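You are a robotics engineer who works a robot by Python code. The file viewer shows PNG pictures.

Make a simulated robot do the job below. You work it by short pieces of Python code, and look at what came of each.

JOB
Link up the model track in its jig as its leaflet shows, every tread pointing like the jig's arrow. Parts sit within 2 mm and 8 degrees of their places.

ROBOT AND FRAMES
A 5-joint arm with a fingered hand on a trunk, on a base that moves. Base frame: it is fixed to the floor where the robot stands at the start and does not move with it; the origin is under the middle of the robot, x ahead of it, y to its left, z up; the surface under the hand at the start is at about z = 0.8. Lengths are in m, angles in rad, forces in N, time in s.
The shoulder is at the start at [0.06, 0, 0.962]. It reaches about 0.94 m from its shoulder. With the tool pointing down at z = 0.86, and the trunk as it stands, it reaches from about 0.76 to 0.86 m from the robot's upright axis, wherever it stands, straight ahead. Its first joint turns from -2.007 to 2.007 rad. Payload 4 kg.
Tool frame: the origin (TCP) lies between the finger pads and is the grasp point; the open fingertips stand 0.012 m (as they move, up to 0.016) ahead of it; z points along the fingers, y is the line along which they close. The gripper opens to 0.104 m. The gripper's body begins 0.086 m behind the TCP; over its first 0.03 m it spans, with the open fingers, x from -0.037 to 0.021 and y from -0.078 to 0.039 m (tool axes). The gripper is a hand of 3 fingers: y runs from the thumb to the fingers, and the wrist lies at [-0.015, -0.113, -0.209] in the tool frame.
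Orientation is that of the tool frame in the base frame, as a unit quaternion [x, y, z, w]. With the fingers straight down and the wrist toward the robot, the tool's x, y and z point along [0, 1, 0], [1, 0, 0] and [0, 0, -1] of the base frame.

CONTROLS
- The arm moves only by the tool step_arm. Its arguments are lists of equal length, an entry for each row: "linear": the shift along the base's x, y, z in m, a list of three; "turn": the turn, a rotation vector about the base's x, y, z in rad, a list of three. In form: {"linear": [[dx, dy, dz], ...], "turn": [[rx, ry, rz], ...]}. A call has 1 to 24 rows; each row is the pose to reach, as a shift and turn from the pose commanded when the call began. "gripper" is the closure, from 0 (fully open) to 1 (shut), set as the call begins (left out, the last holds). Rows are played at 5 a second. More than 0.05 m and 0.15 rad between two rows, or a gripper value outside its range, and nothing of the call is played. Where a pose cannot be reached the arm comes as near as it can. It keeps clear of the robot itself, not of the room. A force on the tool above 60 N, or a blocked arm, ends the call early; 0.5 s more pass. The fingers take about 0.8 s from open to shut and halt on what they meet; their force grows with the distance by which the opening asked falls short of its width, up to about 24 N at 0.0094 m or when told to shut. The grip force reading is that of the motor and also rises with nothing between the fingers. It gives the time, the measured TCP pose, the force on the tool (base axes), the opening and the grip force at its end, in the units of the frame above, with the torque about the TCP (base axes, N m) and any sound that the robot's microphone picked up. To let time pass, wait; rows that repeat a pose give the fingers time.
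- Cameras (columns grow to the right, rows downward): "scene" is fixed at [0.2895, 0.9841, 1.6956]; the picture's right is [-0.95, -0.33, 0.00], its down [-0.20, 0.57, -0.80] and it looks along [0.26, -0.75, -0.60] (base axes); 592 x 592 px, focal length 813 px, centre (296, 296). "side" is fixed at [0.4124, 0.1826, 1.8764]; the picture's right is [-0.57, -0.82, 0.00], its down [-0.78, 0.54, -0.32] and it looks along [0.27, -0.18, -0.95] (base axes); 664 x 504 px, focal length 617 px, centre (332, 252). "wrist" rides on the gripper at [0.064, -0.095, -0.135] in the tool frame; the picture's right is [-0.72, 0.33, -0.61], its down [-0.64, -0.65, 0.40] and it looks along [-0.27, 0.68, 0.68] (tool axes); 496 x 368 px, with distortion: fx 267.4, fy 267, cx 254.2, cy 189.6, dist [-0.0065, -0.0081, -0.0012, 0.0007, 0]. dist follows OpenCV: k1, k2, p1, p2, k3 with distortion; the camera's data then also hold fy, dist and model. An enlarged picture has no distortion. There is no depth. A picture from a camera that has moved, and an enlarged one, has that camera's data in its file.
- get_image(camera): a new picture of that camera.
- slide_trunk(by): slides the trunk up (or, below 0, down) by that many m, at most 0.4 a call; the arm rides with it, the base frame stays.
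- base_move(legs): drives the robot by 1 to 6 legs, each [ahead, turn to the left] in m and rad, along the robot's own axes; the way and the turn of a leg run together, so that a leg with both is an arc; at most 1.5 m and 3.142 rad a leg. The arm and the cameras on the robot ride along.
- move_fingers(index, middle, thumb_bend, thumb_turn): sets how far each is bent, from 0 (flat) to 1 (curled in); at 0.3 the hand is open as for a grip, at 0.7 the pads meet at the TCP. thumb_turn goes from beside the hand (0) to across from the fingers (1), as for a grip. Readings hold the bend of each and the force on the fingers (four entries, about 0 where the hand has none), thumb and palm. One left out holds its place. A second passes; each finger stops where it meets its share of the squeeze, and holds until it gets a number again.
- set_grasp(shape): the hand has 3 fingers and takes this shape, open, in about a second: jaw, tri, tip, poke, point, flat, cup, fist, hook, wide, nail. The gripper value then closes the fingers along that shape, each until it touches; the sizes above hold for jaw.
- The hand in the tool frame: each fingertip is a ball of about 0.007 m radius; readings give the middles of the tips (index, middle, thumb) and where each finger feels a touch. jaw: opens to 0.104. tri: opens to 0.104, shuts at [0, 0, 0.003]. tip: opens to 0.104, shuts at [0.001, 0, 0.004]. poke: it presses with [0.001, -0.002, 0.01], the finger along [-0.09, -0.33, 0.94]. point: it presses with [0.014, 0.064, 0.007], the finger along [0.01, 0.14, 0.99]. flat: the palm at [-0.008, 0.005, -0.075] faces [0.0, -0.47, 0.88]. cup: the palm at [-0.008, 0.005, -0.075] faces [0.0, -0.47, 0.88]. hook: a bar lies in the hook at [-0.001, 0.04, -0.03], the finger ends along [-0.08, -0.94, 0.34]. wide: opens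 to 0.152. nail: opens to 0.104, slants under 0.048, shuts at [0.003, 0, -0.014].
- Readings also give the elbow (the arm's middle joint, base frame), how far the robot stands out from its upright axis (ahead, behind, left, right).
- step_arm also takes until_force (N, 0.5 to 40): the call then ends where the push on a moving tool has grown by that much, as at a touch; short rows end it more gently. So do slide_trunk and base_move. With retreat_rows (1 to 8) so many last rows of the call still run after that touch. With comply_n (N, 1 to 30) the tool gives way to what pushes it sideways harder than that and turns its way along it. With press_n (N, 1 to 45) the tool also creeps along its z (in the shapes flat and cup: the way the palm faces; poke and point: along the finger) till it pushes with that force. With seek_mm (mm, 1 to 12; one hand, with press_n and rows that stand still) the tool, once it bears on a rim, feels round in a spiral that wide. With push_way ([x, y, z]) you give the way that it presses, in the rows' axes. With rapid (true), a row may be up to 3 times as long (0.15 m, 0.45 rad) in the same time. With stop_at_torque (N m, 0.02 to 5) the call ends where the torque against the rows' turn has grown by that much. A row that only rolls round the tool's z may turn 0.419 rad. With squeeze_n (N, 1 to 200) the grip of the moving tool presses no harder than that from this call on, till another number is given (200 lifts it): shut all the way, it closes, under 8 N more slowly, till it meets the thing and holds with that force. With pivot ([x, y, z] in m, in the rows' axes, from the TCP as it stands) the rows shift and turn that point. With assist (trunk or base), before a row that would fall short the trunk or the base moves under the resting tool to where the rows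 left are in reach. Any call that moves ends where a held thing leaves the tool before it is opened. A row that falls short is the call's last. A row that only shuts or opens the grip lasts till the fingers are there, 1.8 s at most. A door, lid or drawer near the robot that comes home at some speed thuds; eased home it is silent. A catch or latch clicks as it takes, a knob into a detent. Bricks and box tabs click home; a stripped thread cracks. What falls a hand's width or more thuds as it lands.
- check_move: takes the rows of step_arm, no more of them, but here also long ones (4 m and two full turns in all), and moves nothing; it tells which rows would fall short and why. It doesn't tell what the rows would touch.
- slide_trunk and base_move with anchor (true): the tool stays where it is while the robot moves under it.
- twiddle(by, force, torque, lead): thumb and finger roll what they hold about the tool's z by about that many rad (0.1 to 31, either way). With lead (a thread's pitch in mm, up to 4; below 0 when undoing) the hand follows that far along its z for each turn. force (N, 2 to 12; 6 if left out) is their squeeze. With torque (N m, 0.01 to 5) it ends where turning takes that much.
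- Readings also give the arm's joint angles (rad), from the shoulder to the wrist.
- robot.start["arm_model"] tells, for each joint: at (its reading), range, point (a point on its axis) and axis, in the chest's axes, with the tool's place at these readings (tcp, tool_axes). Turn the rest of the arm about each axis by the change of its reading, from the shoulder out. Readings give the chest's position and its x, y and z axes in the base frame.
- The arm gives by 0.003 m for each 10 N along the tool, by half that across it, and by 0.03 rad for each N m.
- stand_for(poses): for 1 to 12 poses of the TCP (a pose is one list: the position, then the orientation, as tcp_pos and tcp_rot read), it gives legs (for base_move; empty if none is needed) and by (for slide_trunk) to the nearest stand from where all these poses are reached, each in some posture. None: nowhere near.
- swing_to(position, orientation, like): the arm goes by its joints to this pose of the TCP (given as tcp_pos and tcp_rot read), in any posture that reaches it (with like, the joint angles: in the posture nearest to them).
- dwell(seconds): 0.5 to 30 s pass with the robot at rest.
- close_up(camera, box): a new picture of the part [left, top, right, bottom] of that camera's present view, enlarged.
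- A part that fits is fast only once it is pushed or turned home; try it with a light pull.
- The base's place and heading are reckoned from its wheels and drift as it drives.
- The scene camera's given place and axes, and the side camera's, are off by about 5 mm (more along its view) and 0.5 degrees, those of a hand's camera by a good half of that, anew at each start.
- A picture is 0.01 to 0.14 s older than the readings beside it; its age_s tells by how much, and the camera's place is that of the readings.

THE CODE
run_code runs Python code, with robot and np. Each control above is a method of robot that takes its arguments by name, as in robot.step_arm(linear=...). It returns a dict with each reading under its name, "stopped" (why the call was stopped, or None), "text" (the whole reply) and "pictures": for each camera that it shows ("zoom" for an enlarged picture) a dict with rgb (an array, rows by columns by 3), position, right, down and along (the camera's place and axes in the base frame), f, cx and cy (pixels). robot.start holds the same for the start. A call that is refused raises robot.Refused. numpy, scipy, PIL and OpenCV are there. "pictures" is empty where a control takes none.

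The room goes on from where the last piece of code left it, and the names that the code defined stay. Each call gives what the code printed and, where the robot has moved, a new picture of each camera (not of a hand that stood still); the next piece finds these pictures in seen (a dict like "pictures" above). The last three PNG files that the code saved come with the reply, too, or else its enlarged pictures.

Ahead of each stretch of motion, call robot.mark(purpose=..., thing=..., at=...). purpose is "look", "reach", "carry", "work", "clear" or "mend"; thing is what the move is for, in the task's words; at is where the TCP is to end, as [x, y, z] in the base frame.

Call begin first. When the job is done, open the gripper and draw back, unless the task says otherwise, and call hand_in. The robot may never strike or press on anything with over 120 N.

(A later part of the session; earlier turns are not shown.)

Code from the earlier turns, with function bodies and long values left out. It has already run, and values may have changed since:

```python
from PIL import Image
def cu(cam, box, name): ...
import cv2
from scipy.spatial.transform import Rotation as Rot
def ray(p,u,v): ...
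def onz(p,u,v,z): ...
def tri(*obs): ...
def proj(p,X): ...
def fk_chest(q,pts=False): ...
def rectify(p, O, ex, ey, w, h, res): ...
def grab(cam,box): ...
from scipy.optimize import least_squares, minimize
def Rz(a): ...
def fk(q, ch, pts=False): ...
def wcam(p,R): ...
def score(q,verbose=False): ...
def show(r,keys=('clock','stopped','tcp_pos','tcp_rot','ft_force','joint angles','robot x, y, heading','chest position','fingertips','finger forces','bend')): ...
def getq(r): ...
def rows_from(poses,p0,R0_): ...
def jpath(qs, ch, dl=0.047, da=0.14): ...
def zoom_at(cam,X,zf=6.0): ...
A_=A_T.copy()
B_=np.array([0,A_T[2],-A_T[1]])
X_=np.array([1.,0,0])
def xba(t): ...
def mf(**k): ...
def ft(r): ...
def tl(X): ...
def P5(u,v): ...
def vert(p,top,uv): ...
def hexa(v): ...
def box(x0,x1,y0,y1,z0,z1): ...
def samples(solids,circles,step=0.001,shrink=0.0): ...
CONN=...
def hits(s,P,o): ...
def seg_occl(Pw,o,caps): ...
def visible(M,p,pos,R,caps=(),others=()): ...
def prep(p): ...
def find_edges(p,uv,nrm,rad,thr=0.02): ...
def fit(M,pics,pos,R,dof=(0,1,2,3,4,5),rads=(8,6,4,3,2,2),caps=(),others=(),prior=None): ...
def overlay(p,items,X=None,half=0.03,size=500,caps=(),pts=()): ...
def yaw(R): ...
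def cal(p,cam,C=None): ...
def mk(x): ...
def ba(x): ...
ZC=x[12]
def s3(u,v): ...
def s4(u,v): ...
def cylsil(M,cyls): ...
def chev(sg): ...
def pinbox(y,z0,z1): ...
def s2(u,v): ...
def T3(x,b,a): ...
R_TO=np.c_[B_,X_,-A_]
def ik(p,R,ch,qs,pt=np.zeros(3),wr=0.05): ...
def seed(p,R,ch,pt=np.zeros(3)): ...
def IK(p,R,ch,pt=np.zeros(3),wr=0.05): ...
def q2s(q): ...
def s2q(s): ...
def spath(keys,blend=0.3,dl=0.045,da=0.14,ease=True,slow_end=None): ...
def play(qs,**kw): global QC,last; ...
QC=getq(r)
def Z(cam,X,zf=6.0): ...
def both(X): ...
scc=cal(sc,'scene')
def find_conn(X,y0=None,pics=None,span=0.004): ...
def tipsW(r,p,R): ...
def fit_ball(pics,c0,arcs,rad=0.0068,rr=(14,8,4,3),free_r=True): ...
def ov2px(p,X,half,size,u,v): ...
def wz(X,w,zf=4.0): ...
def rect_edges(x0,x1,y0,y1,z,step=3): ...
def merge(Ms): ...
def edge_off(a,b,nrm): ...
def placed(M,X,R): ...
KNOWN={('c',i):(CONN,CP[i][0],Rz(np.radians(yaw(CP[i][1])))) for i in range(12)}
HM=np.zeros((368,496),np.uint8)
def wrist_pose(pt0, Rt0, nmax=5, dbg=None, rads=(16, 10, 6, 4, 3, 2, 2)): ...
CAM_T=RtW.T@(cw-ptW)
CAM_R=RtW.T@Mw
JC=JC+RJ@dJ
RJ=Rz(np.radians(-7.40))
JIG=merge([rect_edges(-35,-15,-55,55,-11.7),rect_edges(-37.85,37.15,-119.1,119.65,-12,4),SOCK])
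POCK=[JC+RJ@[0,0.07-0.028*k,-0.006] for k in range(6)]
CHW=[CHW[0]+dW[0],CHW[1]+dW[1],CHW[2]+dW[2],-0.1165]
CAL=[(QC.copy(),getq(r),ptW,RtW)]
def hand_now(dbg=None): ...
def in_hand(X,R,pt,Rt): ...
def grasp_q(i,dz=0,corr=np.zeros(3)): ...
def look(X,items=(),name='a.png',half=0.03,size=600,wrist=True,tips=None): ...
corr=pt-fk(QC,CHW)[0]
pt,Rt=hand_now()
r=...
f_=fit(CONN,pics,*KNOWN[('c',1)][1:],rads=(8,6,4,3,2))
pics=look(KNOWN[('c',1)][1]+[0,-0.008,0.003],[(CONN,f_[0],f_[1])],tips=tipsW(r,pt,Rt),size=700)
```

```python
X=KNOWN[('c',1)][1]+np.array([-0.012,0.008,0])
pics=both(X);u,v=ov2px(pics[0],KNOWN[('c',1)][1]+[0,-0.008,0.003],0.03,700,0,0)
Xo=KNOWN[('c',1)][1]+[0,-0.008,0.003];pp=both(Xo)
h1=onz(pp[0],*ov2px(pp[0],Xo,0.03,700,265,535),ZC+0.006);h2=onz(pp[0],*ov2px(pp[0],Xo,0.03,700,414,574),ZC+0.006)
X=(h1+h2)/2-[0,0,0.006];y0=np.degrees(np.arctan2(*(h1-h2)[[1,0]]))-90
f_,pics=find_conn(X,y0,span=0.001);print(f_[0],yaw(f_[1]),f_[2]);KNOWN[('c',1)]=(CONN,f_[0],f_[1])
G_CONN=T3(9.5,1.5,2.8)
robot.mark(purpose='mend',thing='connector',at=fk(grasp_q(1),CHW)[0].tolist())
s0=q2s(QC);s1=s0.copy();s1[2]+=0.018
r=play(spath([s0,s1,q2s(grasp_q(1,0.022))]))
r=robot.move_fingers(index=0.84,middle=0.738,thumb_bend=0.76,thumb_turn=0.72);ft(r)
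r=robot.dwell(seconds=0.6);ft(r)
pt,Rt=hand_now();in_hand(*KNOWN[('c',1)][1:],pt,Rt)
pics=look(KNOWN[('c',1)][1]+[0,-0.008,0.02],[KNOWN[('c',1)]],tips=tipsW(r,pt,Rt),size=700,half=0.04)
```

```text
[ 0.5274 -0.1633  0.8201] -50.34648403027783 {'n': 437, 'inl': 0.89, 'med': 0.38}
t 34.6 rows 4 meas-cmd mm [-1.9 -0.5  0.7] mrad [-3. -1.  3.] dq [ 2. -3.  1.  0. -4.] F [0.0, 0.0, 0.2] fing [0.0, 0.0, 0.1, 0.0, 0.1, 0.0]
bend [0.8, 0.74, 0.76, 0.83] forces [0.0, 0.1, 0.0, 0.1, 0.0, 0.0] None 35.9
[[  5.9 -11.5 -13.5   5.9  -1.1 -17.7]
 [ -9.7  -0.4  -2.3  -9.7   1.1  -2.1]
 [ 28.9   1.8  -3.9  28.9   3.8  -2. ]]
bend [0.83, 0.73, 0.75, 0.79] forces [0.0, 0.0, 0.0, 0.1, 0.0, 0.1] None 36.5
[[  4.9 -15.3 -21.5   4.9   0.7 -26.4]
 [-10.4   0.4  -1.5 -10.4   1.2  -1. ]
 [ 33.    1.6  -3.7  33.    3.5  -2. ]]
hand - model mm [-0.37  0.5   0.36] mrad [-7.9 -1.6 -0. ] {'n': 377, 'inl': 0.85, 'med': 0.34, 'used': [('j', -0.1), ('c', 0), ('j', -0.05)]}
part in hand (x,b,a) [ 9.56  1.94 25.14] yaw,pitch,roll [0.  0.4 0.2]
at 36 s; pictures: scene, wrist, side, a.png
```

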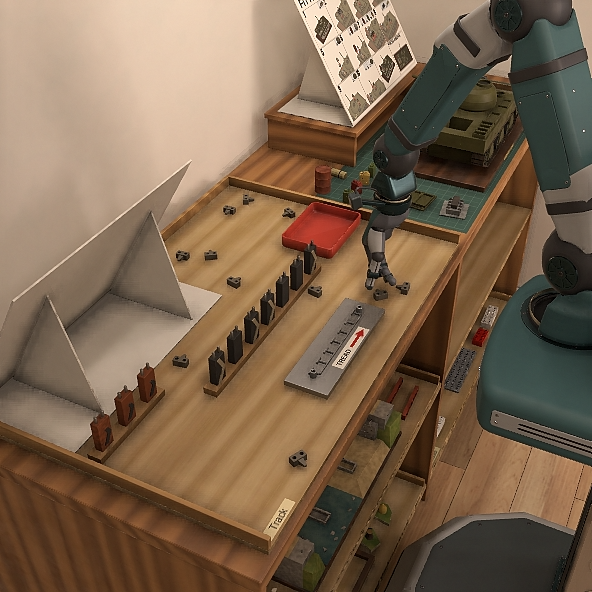

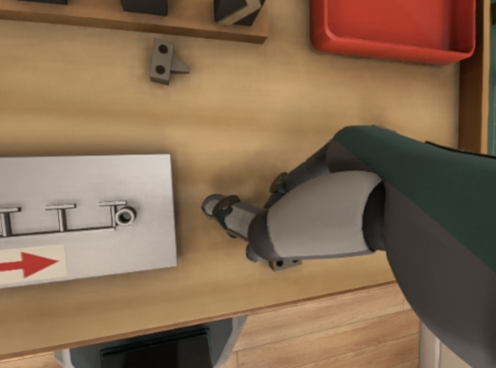

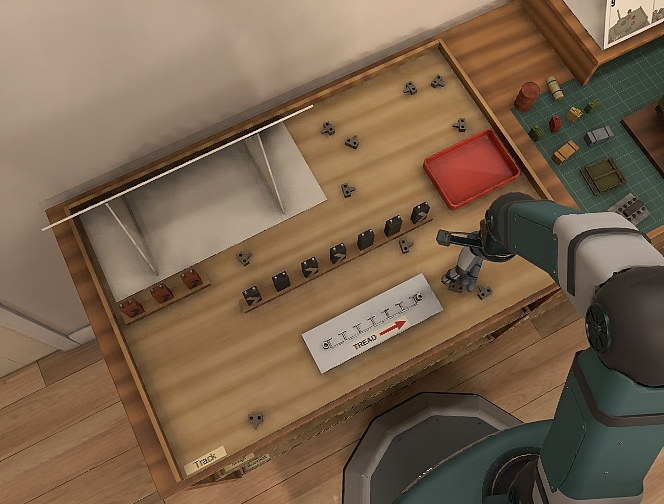

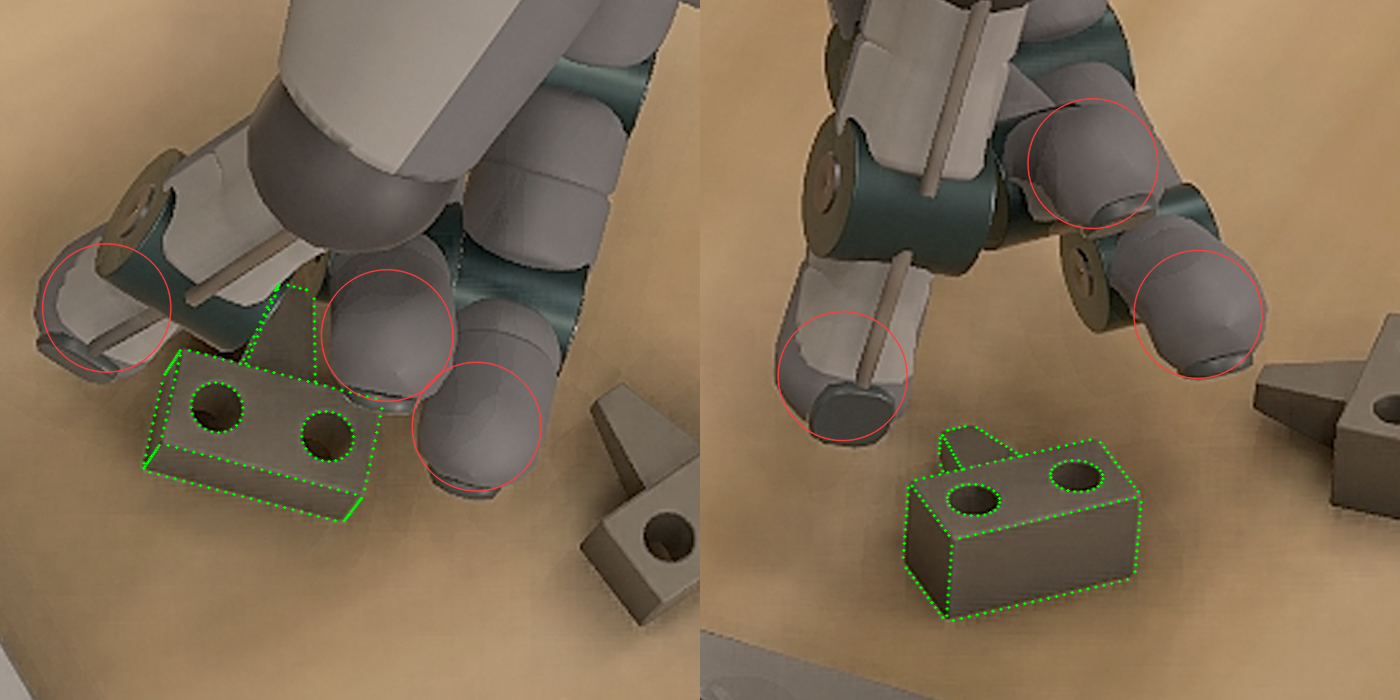

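```python
G_CONN=T3(9.2,3.0,2.6)
corr=pt-fk(QC,CHW)[0]
r=play(spath([q2s(QC),q2s(grasp_q(1,0,corr))]))
pt,Rt=hand_now();in_hand(*KNOWN[('c',1)][1:],pt,Rt)
if max(r['finger forces'])<1.0:
    r=robot.move_fingers(thumb_bend=0.755,thumb_turn=0.84);ft(r)
    r=robot.dwell(seconds=0.5);ft(r);print(r['text'])
def caps_of(r,pt,Rt):
    t=np.array(r['fingertips']);C=[(t[0],t[0]+T3(0,8,15),0.0085),(t[0]+T3(0,8,15),t[0]+T3(0,38,16),0.0085),(t[1],t[1]+T3(0,17,0),0.008),(t[1]+T3(0,17,0),t[1]+T3(0,42,-14),0.009),(t[2],t[2]+T3(-3,-1,-19),0.009),(t[2]+T3(-3,-1,-19),t[2]+T3(-9,3,-45),0.011),(t[2]+T3(-9,3,-45),T3(0,20,-95),0.016)]
    return [(Rt@a+pt,Rt@b+pt,rad) for a,b,rad in C]
pics=both(KNOWN[('c',1)][1]);f_=fit(CONN,pics,*KNOWN[('c',1)][1:],rads=(8,6,4,3,2),caps=caps_of(r,pt,Rt));print(f_[2]);in_hand(f_[0],f_[1],pt,Rt)
pics=look(KNOWN[('c',1)][1]+[0,0,0.003],[(CONN,f_[0],f_[1])],tips=tipsW(r,pt,Rt),size=700)
```

```text
t 37.6 rows 3 meas-cmd mm [-0.   0.4 -0.2] mrad [-1. -1. -2.] dq [ 1. -2. -3.  3. -2.] F [-0.1, -2.4, 2.9] fing [0.0, 3.1, 0.1, 0.0, 0.0, 0.0]
hand - model mm [ 0.83 -0.46  1.16] mrad [-8.6 -1.  -0.1] {'n': 371, 'inl': 0.79, 'med': 0.41, 'used': [('j', -0.1), ('c', 0), ('j', -0.05)]}
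part in hand (x,b,a) [8.91 1.48 3.37] yaw,pitch,roll [0.  0.4 0.3]
{'n': 296, 'inl': 0.94, 'med': 0.32}
part in hand (x,b,a) [8.87 1.6  3.46] yaw,pitch,roll [ 0.7 -0.5  0.8]
at 38 s; pictures: scene, wrist, side, a.png
```

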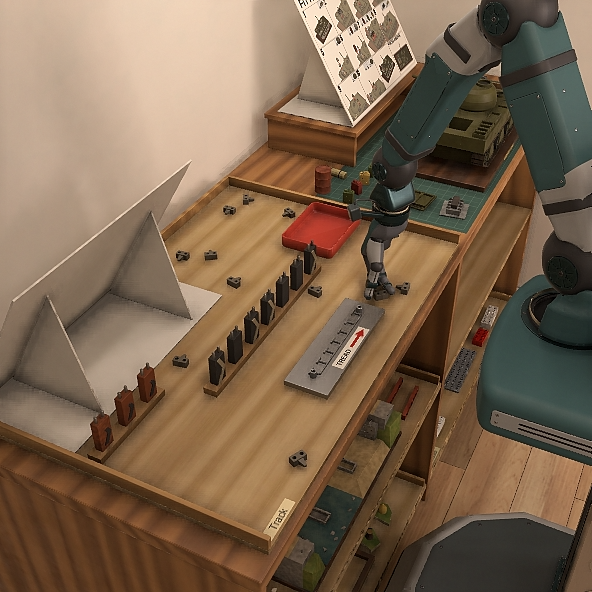

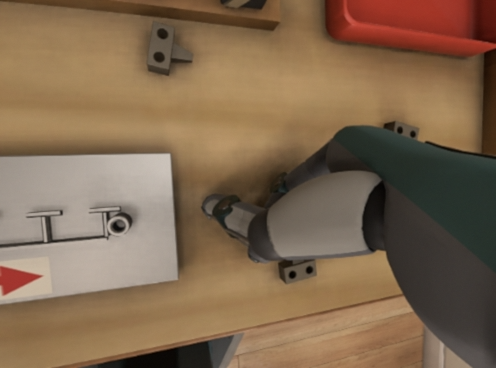

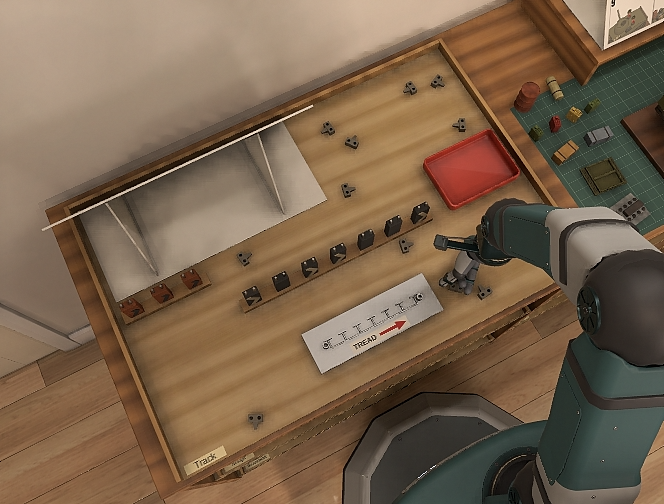

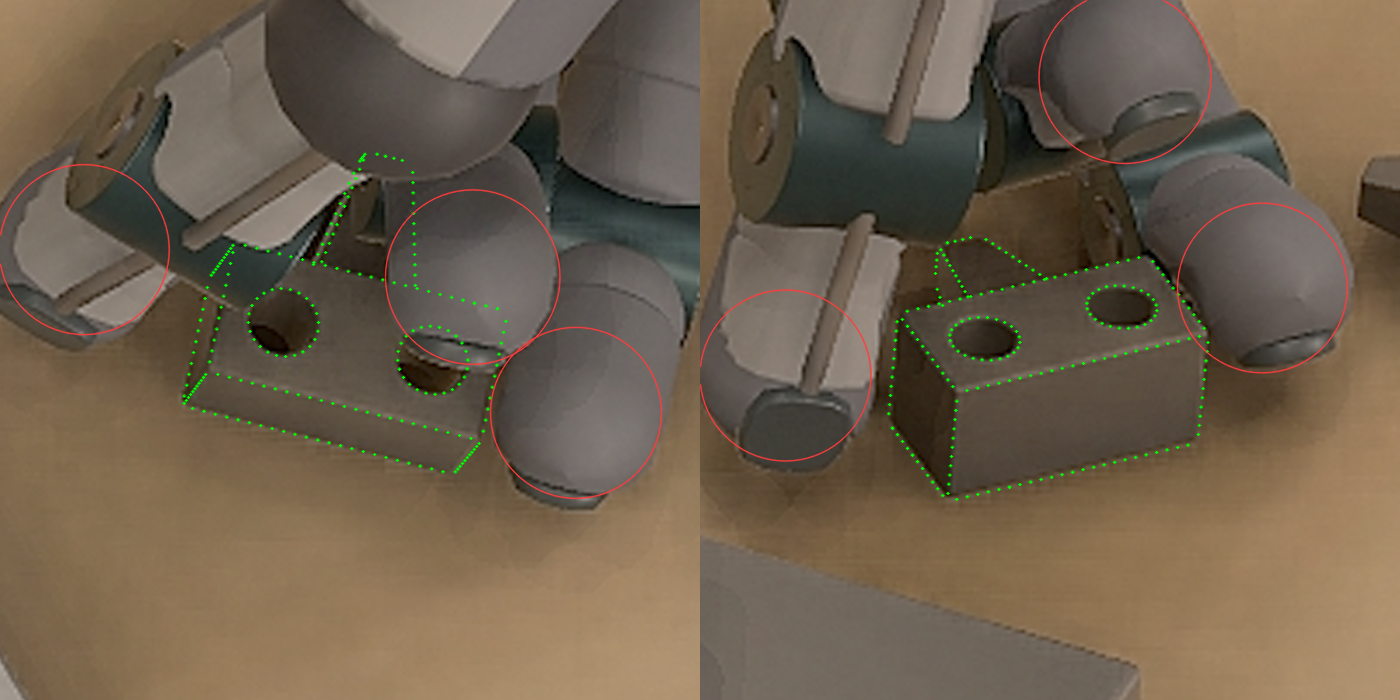

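```python
print(r['text']);print([k for k in r.keys()])
```

```text
clock: 37.6
tcp_pos: [0.52, -0.1662, 0.818]
tcp_rot: [0.893, 0.321, -0.107, -0.298]
ft_force: [-0.1, -2.4, 2.9]
moment: [-0.05, 0.01, -0.01]
grip_width: 0.0236
grasp_force: 1.7
shape: fingers
bend: [0.84, 0.74, 0.75, 0.79]
finger forces: [0.0, 3.1, 0.1, 0.0, 0.0, 0.0]
fingertips: [[0.0037, -0.015, -0.0228], [-0.0105, -0.0008, -0.0018], [0.033, 0.0016, -0.0037]]
touch: [-, [-0.0115, 0.0199, -0.0018], -]
joint angles: [0.419, 0.426, 0.0, 2.25, 0.0, 0.464, 0.342]
elbow: [0.3678, -0.1079, 1.3574]
joints allow a turn about the tool's z of: [0.0, 0.0]
trunk travel left (down, up): [-0.574, 0.416]
robot x, y, heading: [0.1562, -0.0093, -0.113]
stands out: [0.454, 0.286, 0.326, 0.326]
chest position: [0.1562, -0.0109, 1.0616]
chest axes: [[0.9931, -0.1171, 0.0002], [0.1171, 0.9931, 0.0], [-0.0001, 0.0001, 1.0]]
['stopped', 'text', 'clock', 'tcp_pos', 'tcp_rot', 'ft_force', 'moment', 'grip_width', 'grasp_force', 'shape', 'bend', 'finger forces', 'fingertips', 'touch', 'joint angles', 'elbow', "joints allow a turn about the tool's z of", 'trunk travel left (down, up)', 'robot x, y, heading', 'stands out', 'chest position', 'chest axes', 'pictures']
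at 38 s; pictures: none, as the robot has not moved
```

```python
r=robot.move_fingers(index=0.88,middle=0.757,thumb_bend=0.785,thumb_turn=0.72);ft(r);print(r['touch'])
pt,Rt=hand_now()
f_=fit(CONN,both(KNOWN[('c',1)][1]),*KNOWN[('c',1)][1:],dof=(0,1,5),rads=(6,4,3,2),caps=caps_of(r,pt,Rt));print(f_[2]);in_hand(f_[0],f_[1],pt,Rt);KNOWN[('c',1)]=(CONN,f_[0],f_[1])
G_CONN=T3(9.4,10.0,1.9)
corr=pt-fk(QC,CHW)[0]
r=play(spath([q2s(QC),q2s(grasp_q(1,0,corr))]));ft(r);print(r['touch'])
pt,Rt=hand_now()
f_=fit(CONN,both(KNOWN[('c',1)][1]),*KNOWN[('c',1)][1:],dof=(0,1,5),rads=(6,4,3,2),caps=caps_of(r,pt,Rt));print(f_[2]);in_hand(f_[0],f_[1],pt,Rt);KNOWN[('c',1)]=(CONN,f_[0],f_[1])
pics=look(KNOWN[('c',1)][1]+[0,0,0.003],[(CONN,f_[0],f_[1])],tips=tipsW(r,pt,Rt),size=700)
```

```text
bend [0.88, 0.75, 0.79, 0.79] forces [0.1, 0.0, 0.0, 0.0, 0.0, 0.0] None 38.5
[[  5.5 -15.7 -32.2   5.5   6.8 -35.2]
 [-10.6  -2.8  -6.5 -10.6   1.7  -6.9]
 [ 31.9   4.7  -5.9  31.9   7.3  -1.9]]
Traceback (most recent call last):
  File "code40", line 2, in <module>
    r=robot.move_fingers(index=0.88,middle=0.757,thumb_bend=0.785,thumb_turn=0.72);ft(r);print(r['touch'])
                                                                                               ~^^^^^^^^^
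KeyError: 'touch'
at 39 s; pictures: scene, wrist, side
```

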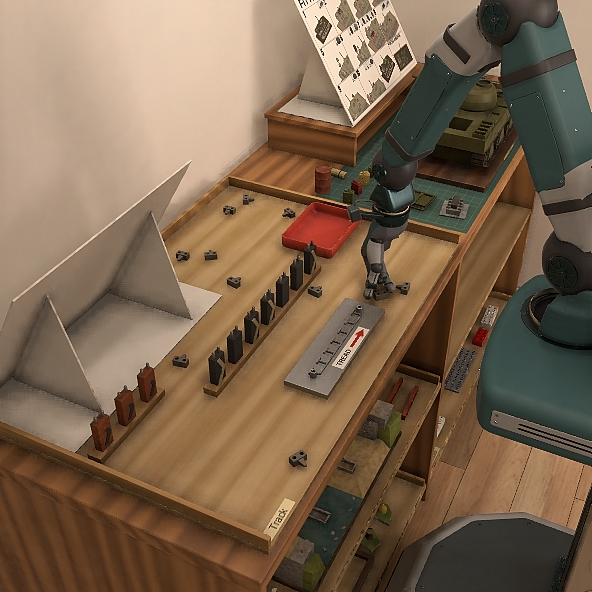

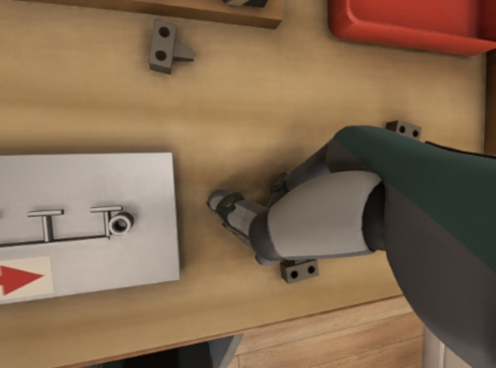

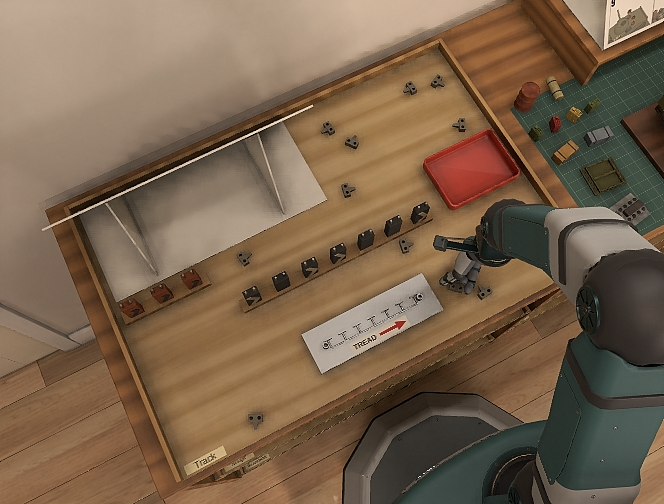

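```python
import inspect
def fit(M,pics,pos,R,dof=(0,1,2,3,4,5),rads=(8,6,4,3,2,2),caps=(),others=(),prior=None,Rp=None):
    pos=np.array(pos,float);dof=list(dof);pos0=pos.copy();Ri=R.copy() if Rp is None else Rp;npr=0
    for rad in rads:
        obs=[]
        for p in pics:
            v=visible(M,p,pos,R,caps,others)
            if v.sum()<3: continue
            Pm=M['P'][v];uv=proj(p,Pm@R.T+pos);t=proj(p,(Pm+M['T'][v]*1e-4)@R.T+pos)-uv
            t/=np.linalg.norm(t,axis=1)[:,None];n=np.c_[-t[:,1],t[:,0]]
            ppm=max(1,p['f']/np.linalg.norm(p['position']-pos)/1000/3.6)
            s,ok,wg=find_edges(p,uv,n,int(round(rad*ppm)))
            obs.append((p,Pm[ok],(uv+n*s[:,None])[ok],n[ok],np.sqrt(wg[ok])/ppm))
        def un(x):
            d=np.zeros(6);d[dof]=x;return pos+d[:3]*1e-3,Rot.from_rotvec(d[3:]*0.05).as_matrix()@R
        def res(x):
            P_,R_=un(x);out=[((proj(p,Pm@R_.T+P_)-q)*n).sum(1)*wg for p,Pm,q,n,wg in obs]
            if prior: out.append(np.tile(np.r_[(P_-pos0)/prior[0],Rot.from_matrix(R_@Ri.T).as_rotvec()/prior[1]]/5,25))
            return np.concatenate(out)
        so=least_squares(res,np.zeros(len(dof)),loss='cauchy',f_scale=max(0.5,rad/4));pos,R=un(so.x)
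    e=np.abs(so.fun[:len(so.fun)-(150 if prior else 0)]);return pos,R,dict(n=len(e),inl=round(float((e<0.8).mean()),2),med=round(float(np.median(e)),2))
HM[:]=0;cv2.fillPoly(HM,[np.array([(196,200),(212,188),(240,192),(266,200),(272,170),(335,120),(496,140),(496,368),(460,368),(385,258),(280,264),(255,268),(200,222)])],1)
def wrist_pose(pt0,Rt0,nmax=5,dbg=None,rads=(12,8,5,3,2,2),skip=()):
    c0=pt0+Rt0@CAM_T;M0=Rt0@CAM_R;g=dict(position=c0,right=M0[:,0],down=M0[:,1],along=M0[:,2],f=267.4,cx=254.2,cy=189.6)
    K={k:v for k,v in KNOWN.items() if k not in skip}
    cand=[(k,v[1]) for k,v in K.items()]+[(('j',s),JC+RJ@[x,s,-0.008]) for x,s in ((0,0.10),(0,-0.10),(-0.025,0.05),(-0.025,-0.05))]
    C=[]
    for k,X in cand:
        u,v=proj(g,X)[0];d=np.linalg.norm(X-c0)
        if (X-c0)@g['along']>0.03 and 12<u<484 and 12<v<356 and HM[int(v),int(u)]==0 and d<0.45: C.append((k,X,u,v,d))
    if not C: return None,None,dict(n=0)
    C.sort(key=lambda t:t[4]);sel=C[:1]
    while len(sel)<min(nmax,len(C)):
        sel.append(max([c_ for c_ in C if not any(c_ is s for s in sel)],key=lambda c_:min(np.hypot(c_[2]-s[2],c_[3]-s[3]) for s in sel)/c_[4]))
    pics=[]
    for k,X,u,v,d in sel:
        bw=int(np.clip(267*(0.075 if k[0]!='c' else 0.055)/d*1.35,84,200));bh=int(bw*368/496)
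        l=int(np.clip(u-bw/2,0,496-bw));t=int(np.clip(v-bh/2,0,368-bh));p=grab('wrist',[l,t,l+bw,t+bh])
        pics.append(dict(p,position=c0,right=M0[:,0],down=M0[:,1],along=M0[:,2]))
    Mall=merge([placed(M,X-c0,R) for k,(M,X,R) in K.items() if np.linalg.norm(X-c0)<0.46]+[placed(JIG,JC-c0,RJ)])
    uv=proj(g,Mall['P']+c0);ok=(HM[np.clip(uv[:,1],0,367).astype(int),np.clip(uv[:,0],0,495).astype(int)]==0)&(Mall['P']@M0[:,2]>0.02)
    for k in ('P','T','N1','N2'):Mall[k]=Mall[k][ok]
    piv=M0[:,2]*0.18;Mall=placed(Mall,-piv,np.eye(3))
    P_,R_,qual=fit(Mall,pics,c0+piv,np.eye(3),rads=rads,prior=(0.003,0.002))
    cw=R_.T@(c0-P_)+c0+piv;Mw=R_.T@M0
    if dbg: Image.fromarray(np.hstack([overlay(p,[(Mall,P_,R_)],X=R_@(s[1]-c0-piv)+P_,half=0.03,size=300) for p,s in zip(pics,sel)])).save(dbg)
    return cw,Mw,dict(qual,used=[s[0] for s in sel])
def hand_now(dbg=None,skip=()):
    p,R=fk(QC,CHW);cw,Mw,qual=wrist_pose(p,R,dbg=dbg,skip=skip)
    if cw is None: print('no landmarks');return p,R
    Rt=Mw@CAM_R.T;pt=cw-Rt@CAM_T;CAL.append((QC.copy(),getq(last),pt,Rt))
    print('hand - model mm',((pt-p)*1000).round(2),'mrad',(Rot.from_matrix(Rt@R.T).as_rotvec()*1000).round(1),qual);return pt,Rt
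def touch(r):
    t=r.get('touch')
    if t is not None: print('touch',t)
pt,Rt=hand_now(skip=[('c',1)])
f_=fit(CONN,both(KNOWN[('c',1)][1]),*KNOWN[('c',1)][1:],dof=(0,1,5),rads=(6,4,3,2),caps=caps_of(r,pt,Rt));print(f_[2]);in_hand(f_[0],f_[1],pt,Rt);KNOWN[('c',1)]=(CONN,f_[0],f_[1])
G_CONN=T3(9.3,9.5,1.9)
corr=pt-fk(QC,CHW)[0]
r=play(spath([q2s(QC),q2s(grasp_q(1,0,corr))]));ft(r);touch(r)
pt,Rt=hand_now(skip=[('c',1)])
f_=fit(CONN,both(KNOWN[('c',1)][1]),*KNOWN[('c',1)][1:],dof=(0,1,5),rads=(6,4,3,2),caps=caps_of(r,pt,Rt));print(f_[2]);in_hand(f_[0],f_[1],pt,Rt);KNOWN[('c',1)]=(CONN,f_[0],f_[1])
pics=look(KNOWN[('c',1)][1]+[0,0,0.003],[(CONN,f_[0],f_[1])],tips=tipsW(r,pt,Rt),size=700)
```

```text
hand - model mm [ 0.55  0.61 -0.58] mrad [ 1.  -1.5 -0.2] {'n': 491, 'inl': 0.81, 'med': 0.37, 'used': [('j', -0.1), ('c', 0), ('c', 2), ('j', -0.05)]}
{'n': 344, 'inl': 0.91, 'med': 0.35}
part in hand (x,b,a) [8.37 2.51 1.68] yaw,pitch,roll [ 0.3  0.  -0.1]
t 39.2 rows 1 meas-cmd mm [0.6 0.  0.6] mrad [-1. -1. -7.] dq [ 2. -1. -1.  1.  4.] F [0.1, -0.1, -0.4] fing [0.1, 0.0, 0.0, 0.0, 0.0, 0.0]
bend [0.88, 0.75, 0.79, 0.79] forces [0.1, 0.0, 0.0, 0.0, 0.0, 0.0] None 39.2
[[  5.5 -15.7 -32.2   5.5   6.8 -35.2]
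 [-10.4  -2.9  -4.9 -10.4   0.6  -5.7]
 [ 31.9   4.7  -5.9  31.9   7.3  -1.9]]
hand - model mm [ 0.68  0.34 -0.33] mrad [ 3.1 -0.4 -5.6] {'n': 482, 'inl': 0.77, 'med': 0.36, 'used': [('j', -0.1), ('c', 3), ('c', 0), ('j', -0.05)]}
{'n': 236, 'inl': 0.82, 'med': 0.39}
part in hand (x,b,a) [9.49 9.23 2.15] yaw,pitch,roll [ 0.2 -0.1 -0.1]
at 39 s; pictures: scene, wrist, side, a.png
```

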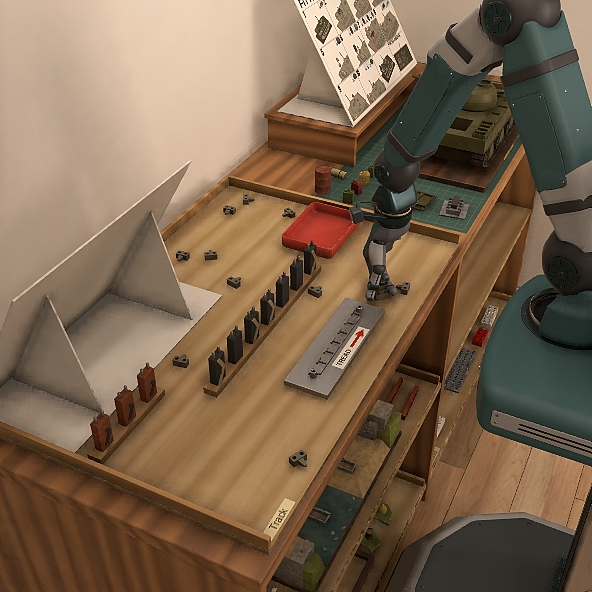

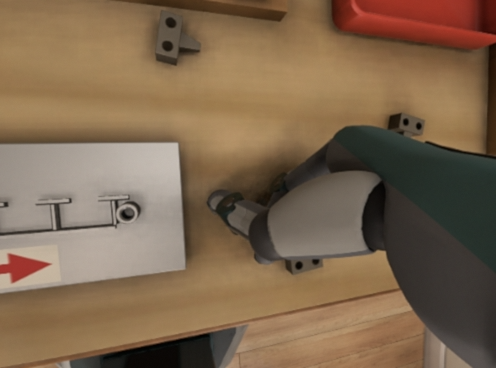

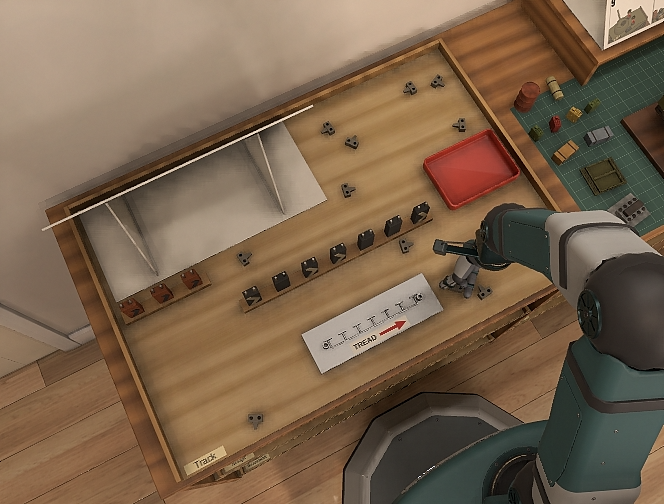

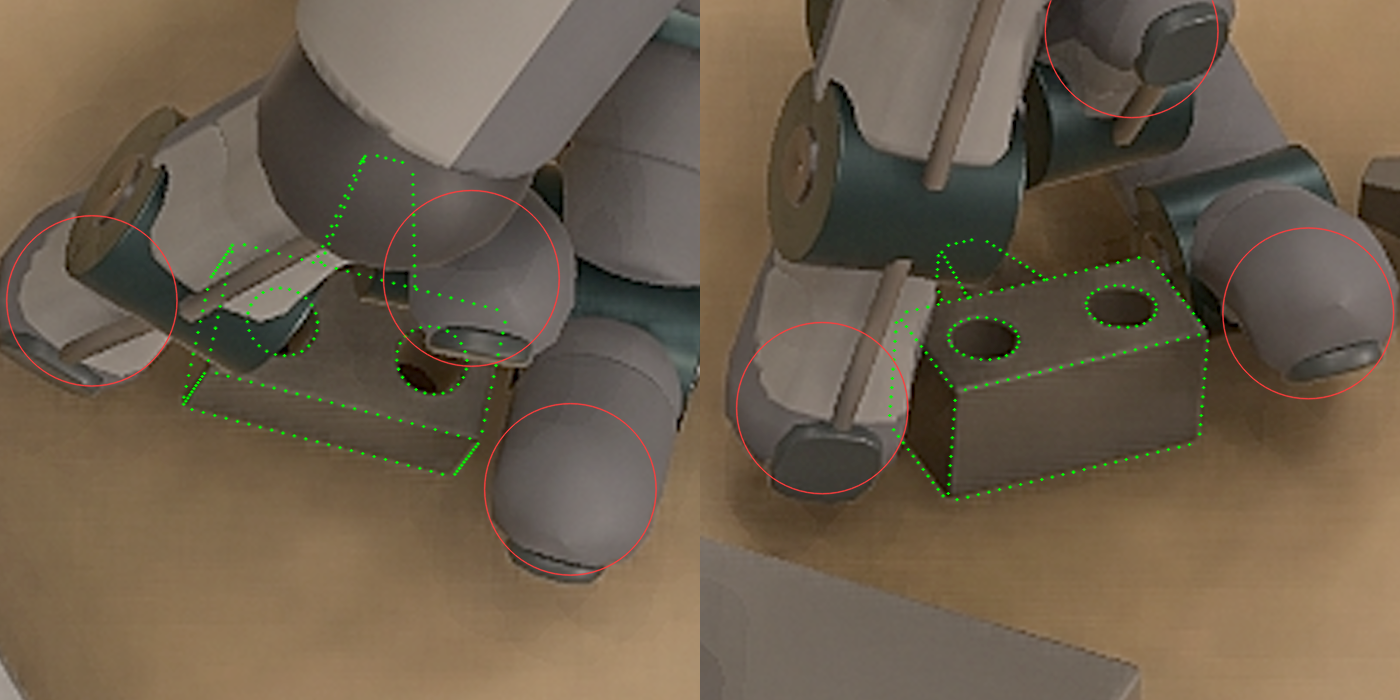

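```python
r=robot.move_fingers(thumb_bend=0.785,thumb_turn=0.84);ft(r);touch(r)
r=robot.dwell(seconds=0.5);ft(r);touch(r);print(r['grasp_force'],r['ft_force'])
pt,Rt=hand_now(skip=[('c',1)])
f_=fit(CONN,both(KNOWN[('c',1)][1]),*KNOWN[('c',1)][1:],rads=(10,6,4,3,2),caps=caps_of(r,pt,Rt));print(f_[2]);in_hand(f_[0],f_[1],pt,Rt)
pics=look(KNOWN[('c',1)][1]+[0,0,0.003],[(CONN,f_[0],f_[1])],tips=tipsW(r,pt,Rt),size=700)
```

```text
bend [0.88, 0.75, 0.76, 0.88] forces [0.0, 5.6, 0.1, 0.1, 5.5, 0.0] None 40.2
[[  4.3 -16.1 -32.3   4.3   6.6 -35.5]
 [ -9.9  -2.2  -5.1  -9.9   1.3  -5.4]
 [ 25.9   1.9  -3.1  25.9   3.4  -1.3]]
touch [None, [-0.0042, 0.0026, -0.005], [0.0197, 0.0018, -0.0051]]
bend [0.88, 0.75, 0.77, 0.87] forces [0.0, 4.0, 0.2, 0.0, 3.7, 0.1] None 40.7
[[  4.3 -16.1 -32.3   4.3   6.6 -35.5]
 [ -9.9  -3.1  -5.5  -9.9   0.8  -6.3]
 [ 24.4   6.6  -5.6  24.4   8.6  -0.5]]
touch [None, [-0.0059, 0.0126, -0.0096], [0.0195, 0.006, -0.007]]
3.9 [0.2, 0.3, 1.2]
hand - model mm [ 0.61  0.34 -0.12] mrad [ 3.1 -0.4 -5.3] {'n': 482, 'inl': 0.77, 'med': 0.36, 'used': [('j', -0.1), ('c', 3), ('c', 0), ('j', -0.05)]}
{'n': 124, 'inl': 0.82, 'med': 0.34}
part in hand (x,b,a) [9.37 9.26 1.72] yaw,pitch,roll [ 2.2 -0.7  3.6]
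at 41 s; pictures: scene, wrist, side, a.png
```

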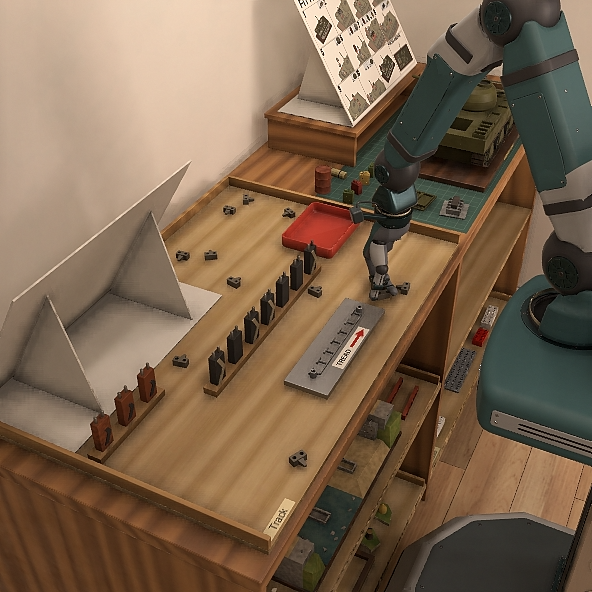

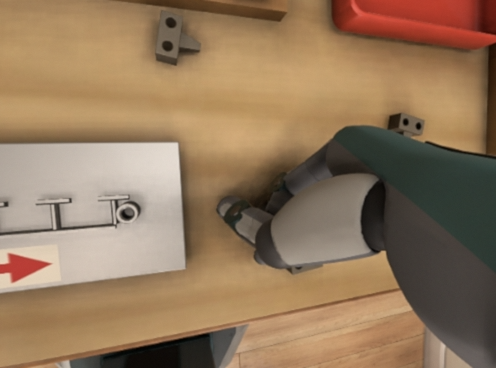

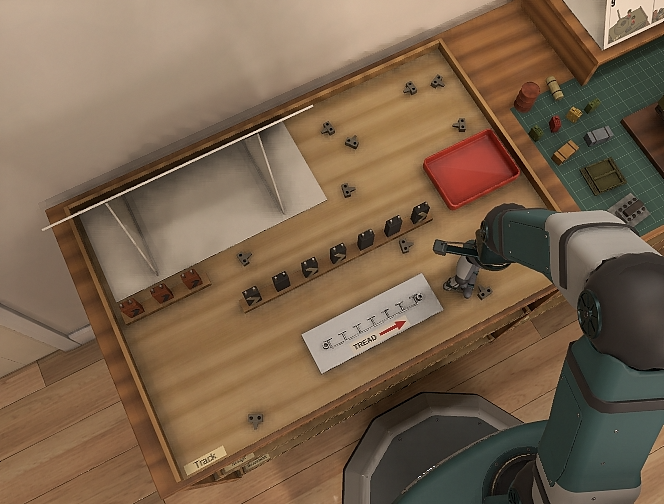

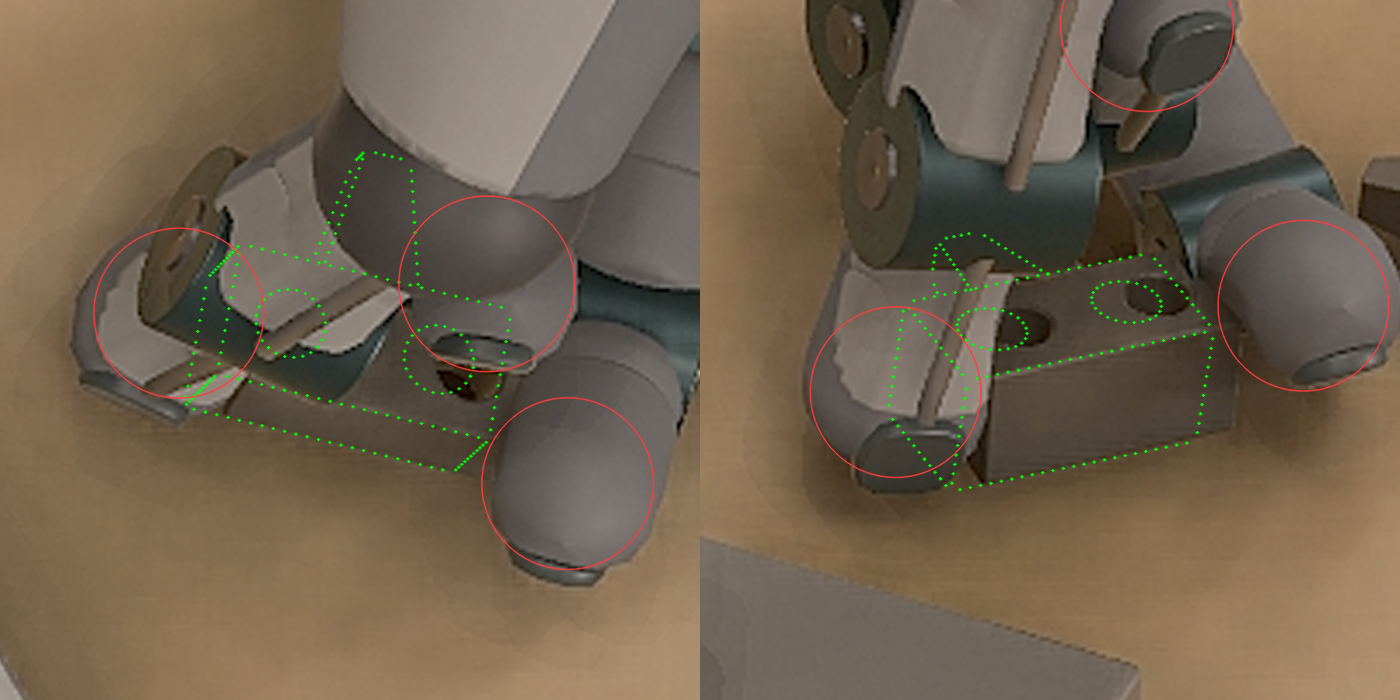

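```python
def fit_held(M,X0,R0,r,pt,Rt,span=0.002,pics=None,rads=(8,5,3,2),prior=(0.004,0.05),caps=None,others=()):
    pics=pics or both(X0);best=None;caps=caps_of(r,pt,Rt) if caps is None else caps
    for d in [np.zeros(3)]+[s*span*Rt@v for v in (X_,B_,A_) for s in (1,-1)]:
        f_=fit(M,pics,X0+d,R0,rads=rads,caps=caps,prior=prior,others=others)
        if best is None or f_[2]['inl']*f_[2]['n']>best[2]['inl']*best[2]['n']:best=f_
    return best,pics
f_,pics=fit_held(CONN,pt+Rt@T3(6.8,10,2),Rt@R_TO,r,pt,Rt);print(f_[2]);in_hand(f_[0],f_[1],pt,Rt)
i1=np.hstack([overlay(p,[(CONN,f_[0],f_[1])],half=0.025,size=600) for p in pics])
del KNOWN[('c',1)]
Gp=Rt.T@(f_[0]-pt);GR=Rt.T@f_[1]
def place_q(X,R,Gp,GR,corr=np.zeros(3),dR=np.eye(3)): return IK(X-corr,dR.T@R@GR.T,CHW,Gp)[0]
qh=place_q(POCK[1]+[0,0,0.016],RJ,Gp,Rz(0)@R_TO);print(qh)
robot.mark(purpose='carry',thing='connector',at=fk(qh,CHW)[0].tolist())
s0=q2s(QC);s1=s0.copy();s1[2]+=0.04
r=play(spath([s0,s1]));ft(r);touch(r)
pt,Rt=hand_now()
f_,pics=fit_held(CONN,pt+Rt@Gp,Rt@GR,r,pt,Rt);print(f_[2]);in_hand(f_[0],f_[1],pt,Rt)
Image.fromarray(np.vstack([i1,np.hstack([overlay(p,[(CONN,f_[0],f_[1])],half=0.025,size=600) for p in pics])])).save('a.png')
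```

```text
{'n': 139, 'inl': 0.88, 'med': 0.28}
part in hand (x,b,a) [6.3  9.38 1.97] yaw,pitch,roll [ 1.7 -0.9  2.3]
[-0.1939  0.3733  2.2168  0.5514  0.2064]
STOPPED stopped in row 4: the held thing left the tool; the commanded pose is now the measured one
t 42.0 rows 4 meas-cmd mm [0. 0. 0.] mrad [-0.  0. -0.] dq [ 2.  5. -4.  0. -2.] F [1.2, -0.2, 1.1] fing [0.0, 0.0, 0.1, 0.0, 0.0, 0.1]
bend [0.88, 0.75, 0.77, 0.89] forces [0.0, 0.0, 0.1, 0.0, 0.0, 0.1] stopped in row 4: the held thing left the tool; the commanded pose is now the measured one 42.0
[[  4.3 -16.1 -32.3   4.3   6.6 -35.5]
 [-10.3  -2.7  -4.3 -10.3   0.4  -5.1]
 [ 23.7   4.2  -4.4  23.7   6.   -1. ]]
hand - model mm [ 0.87  0.19 -1.4 ] mrad [-0.4 -0.1  0.9] {'n': 339, 'inl': 0.87, 'med': 0.3, 'used': [('j', -0.1), ('c', 0), ('j', -0.05)]}
{'n': 79, 'inl': 0.72, 'med': 0.51}
part in hand (x,b,a) [6.96 7.1  0.69] yaw,pitch,roll [-2.  -0.9  5.2]
at 42 s; pictures: scene, wrist, side, a.png
```

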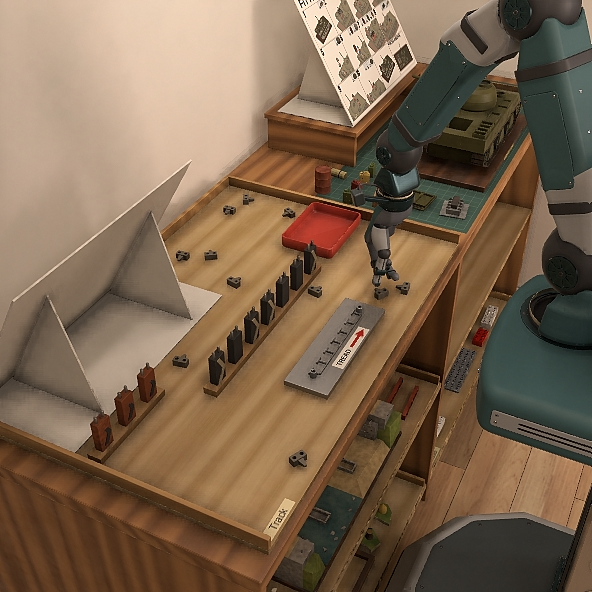

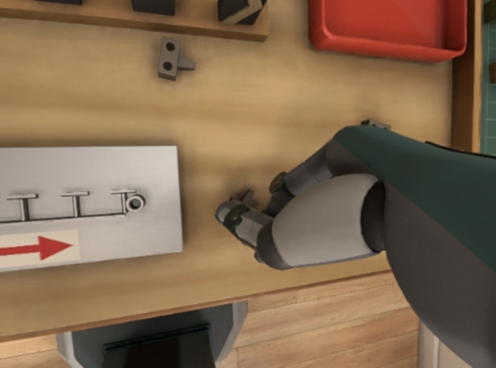

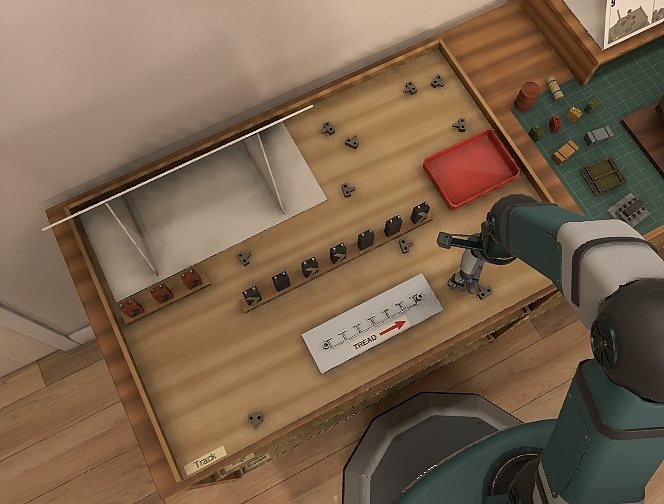

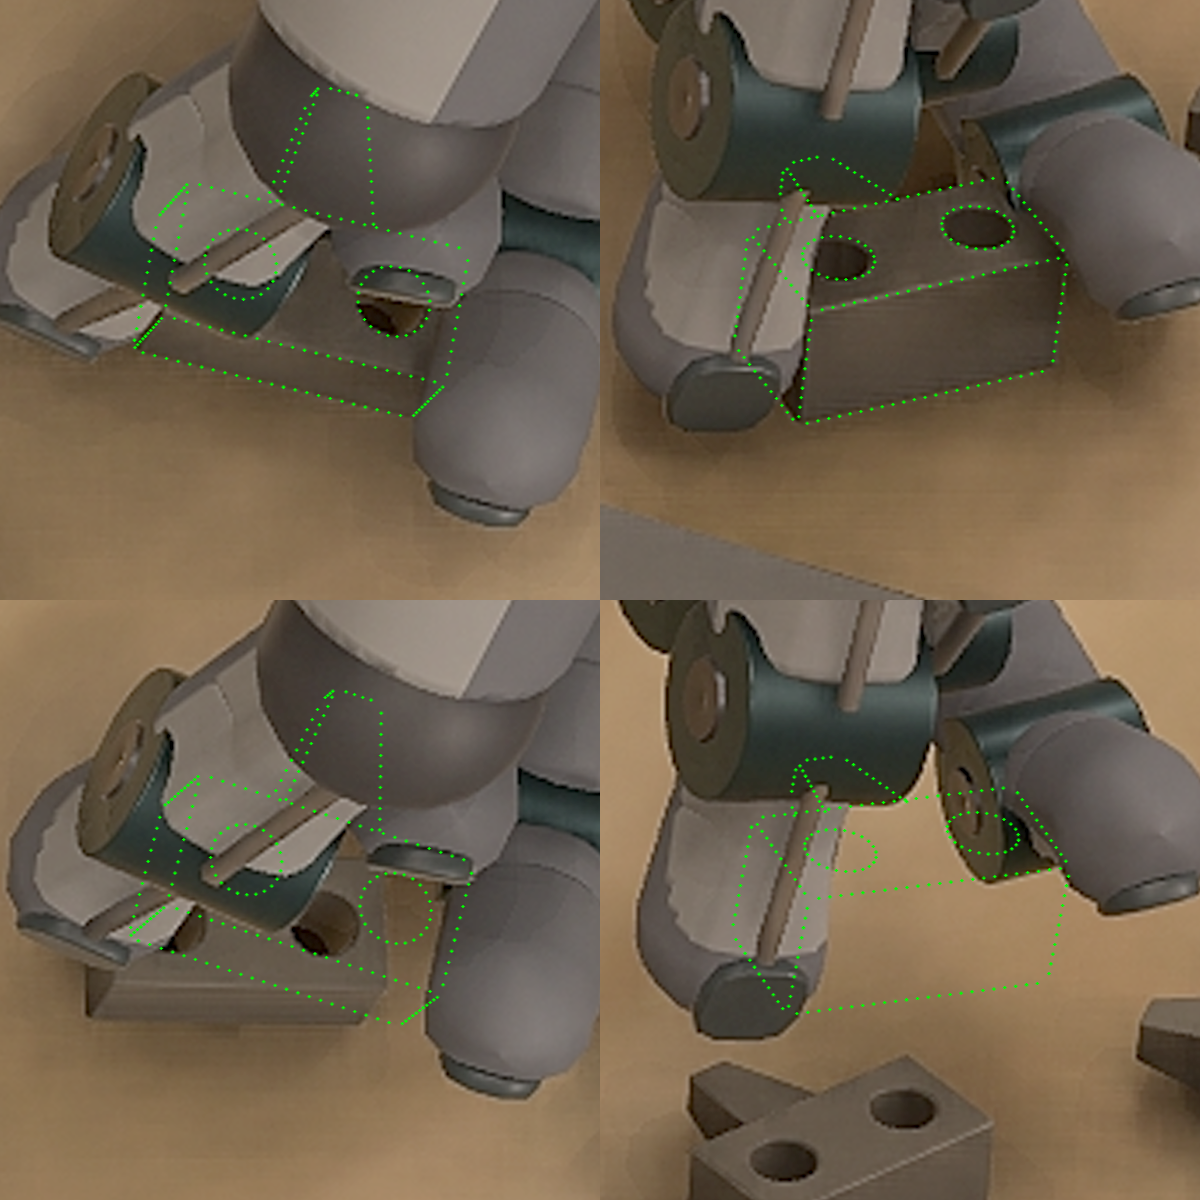

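```python
X=onz(scc,381,293,0.822);X[2]=ZC
pics=both(X);best=None
for yy in (-45,-35,-25):
    for dx in (-0.004,0,0.004):
        for dy in (-0.006,-0.002,0.002,0.006):
            f_=fit(CONN,pics,X+[dx,dy,0],Rz(np.radians(yy)),(0,1,5),(10,6,3,2),caps=caps_of(r,pt,Rt))
            if best is None or f_[2]['inl']*f_[2]['n']>best[2]['inl']*best[2]['n']:best=f_
print(best[0],yaw(best[1]),best[2]);KNOWN[('c',1)]=(CONN,best[0],best[1])
look(best[0],[KNOWN[('c',1)]],half=0.04)
SH=np.array(CHW[:3])+Rz(CHW[3])@[0.06,0,0]
def azim(X): return np.degrees(np.arctan2(X[1]-SH[1],X[0]-SH[0]))
for i in range(12):
    X,R=KNOWN[('c',i)][1:];print(i,'r',np.hypot(*(X-SH)[:2]).round(3),'az',round(azim(X),1),'rel',round((yaw(R)-azim(X)+180)%360-180,1))
for k in range(6): print('pocket',k,'r',np.hypot(*(POCK[k]-SH)[:2]).round(3),'az',round(azim(POCK[k]),1),'rel',round(-7.4-azim(POCK[k]),1))
```

```text
[ 0.5272 -0.1682  0.8201] -36.10264768634617 {'n': 319, 'inl': 0.89, 'med': 0.32}
0 r 0.443 az -15.3 rel -93.4
1 r 0.347 az -25.7 rel -10.4
2 r 0.33 az -33.3 rel 32.0
3 r 0.457 az -38.3 rel -161.9
4 r 0.585 az -9.3 rel -100.7
5 r 0.589 az 13.2 rel -101.8
6 r 0.671 az -13.9 rel -47.3
7 r 0.718 az -11.6 rel 99.4
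8 r 0.759 az -25.7 rel 110.5
9 r 0.768 az -29.6 rel -131.0
10 r 0.666 az -32.5 rel 87.6
11 r 0.421 az 39.0 rel 108.1
pocket 0 r 0.365 az 12.9 rel -20.3
pocket 1 r 0.356 az 8.7 rel -16.1
pocket 2 r 0.349 az 4.2 rel -11.6
pocket 3 r 0.345 az -0.3 rel -7.1
pocket 4 r 0.343 az -5.0 rel -2.4
pocket 5 r 0.343 az -9.7 rel 2.3
at 42 s; pictures: a.png
```

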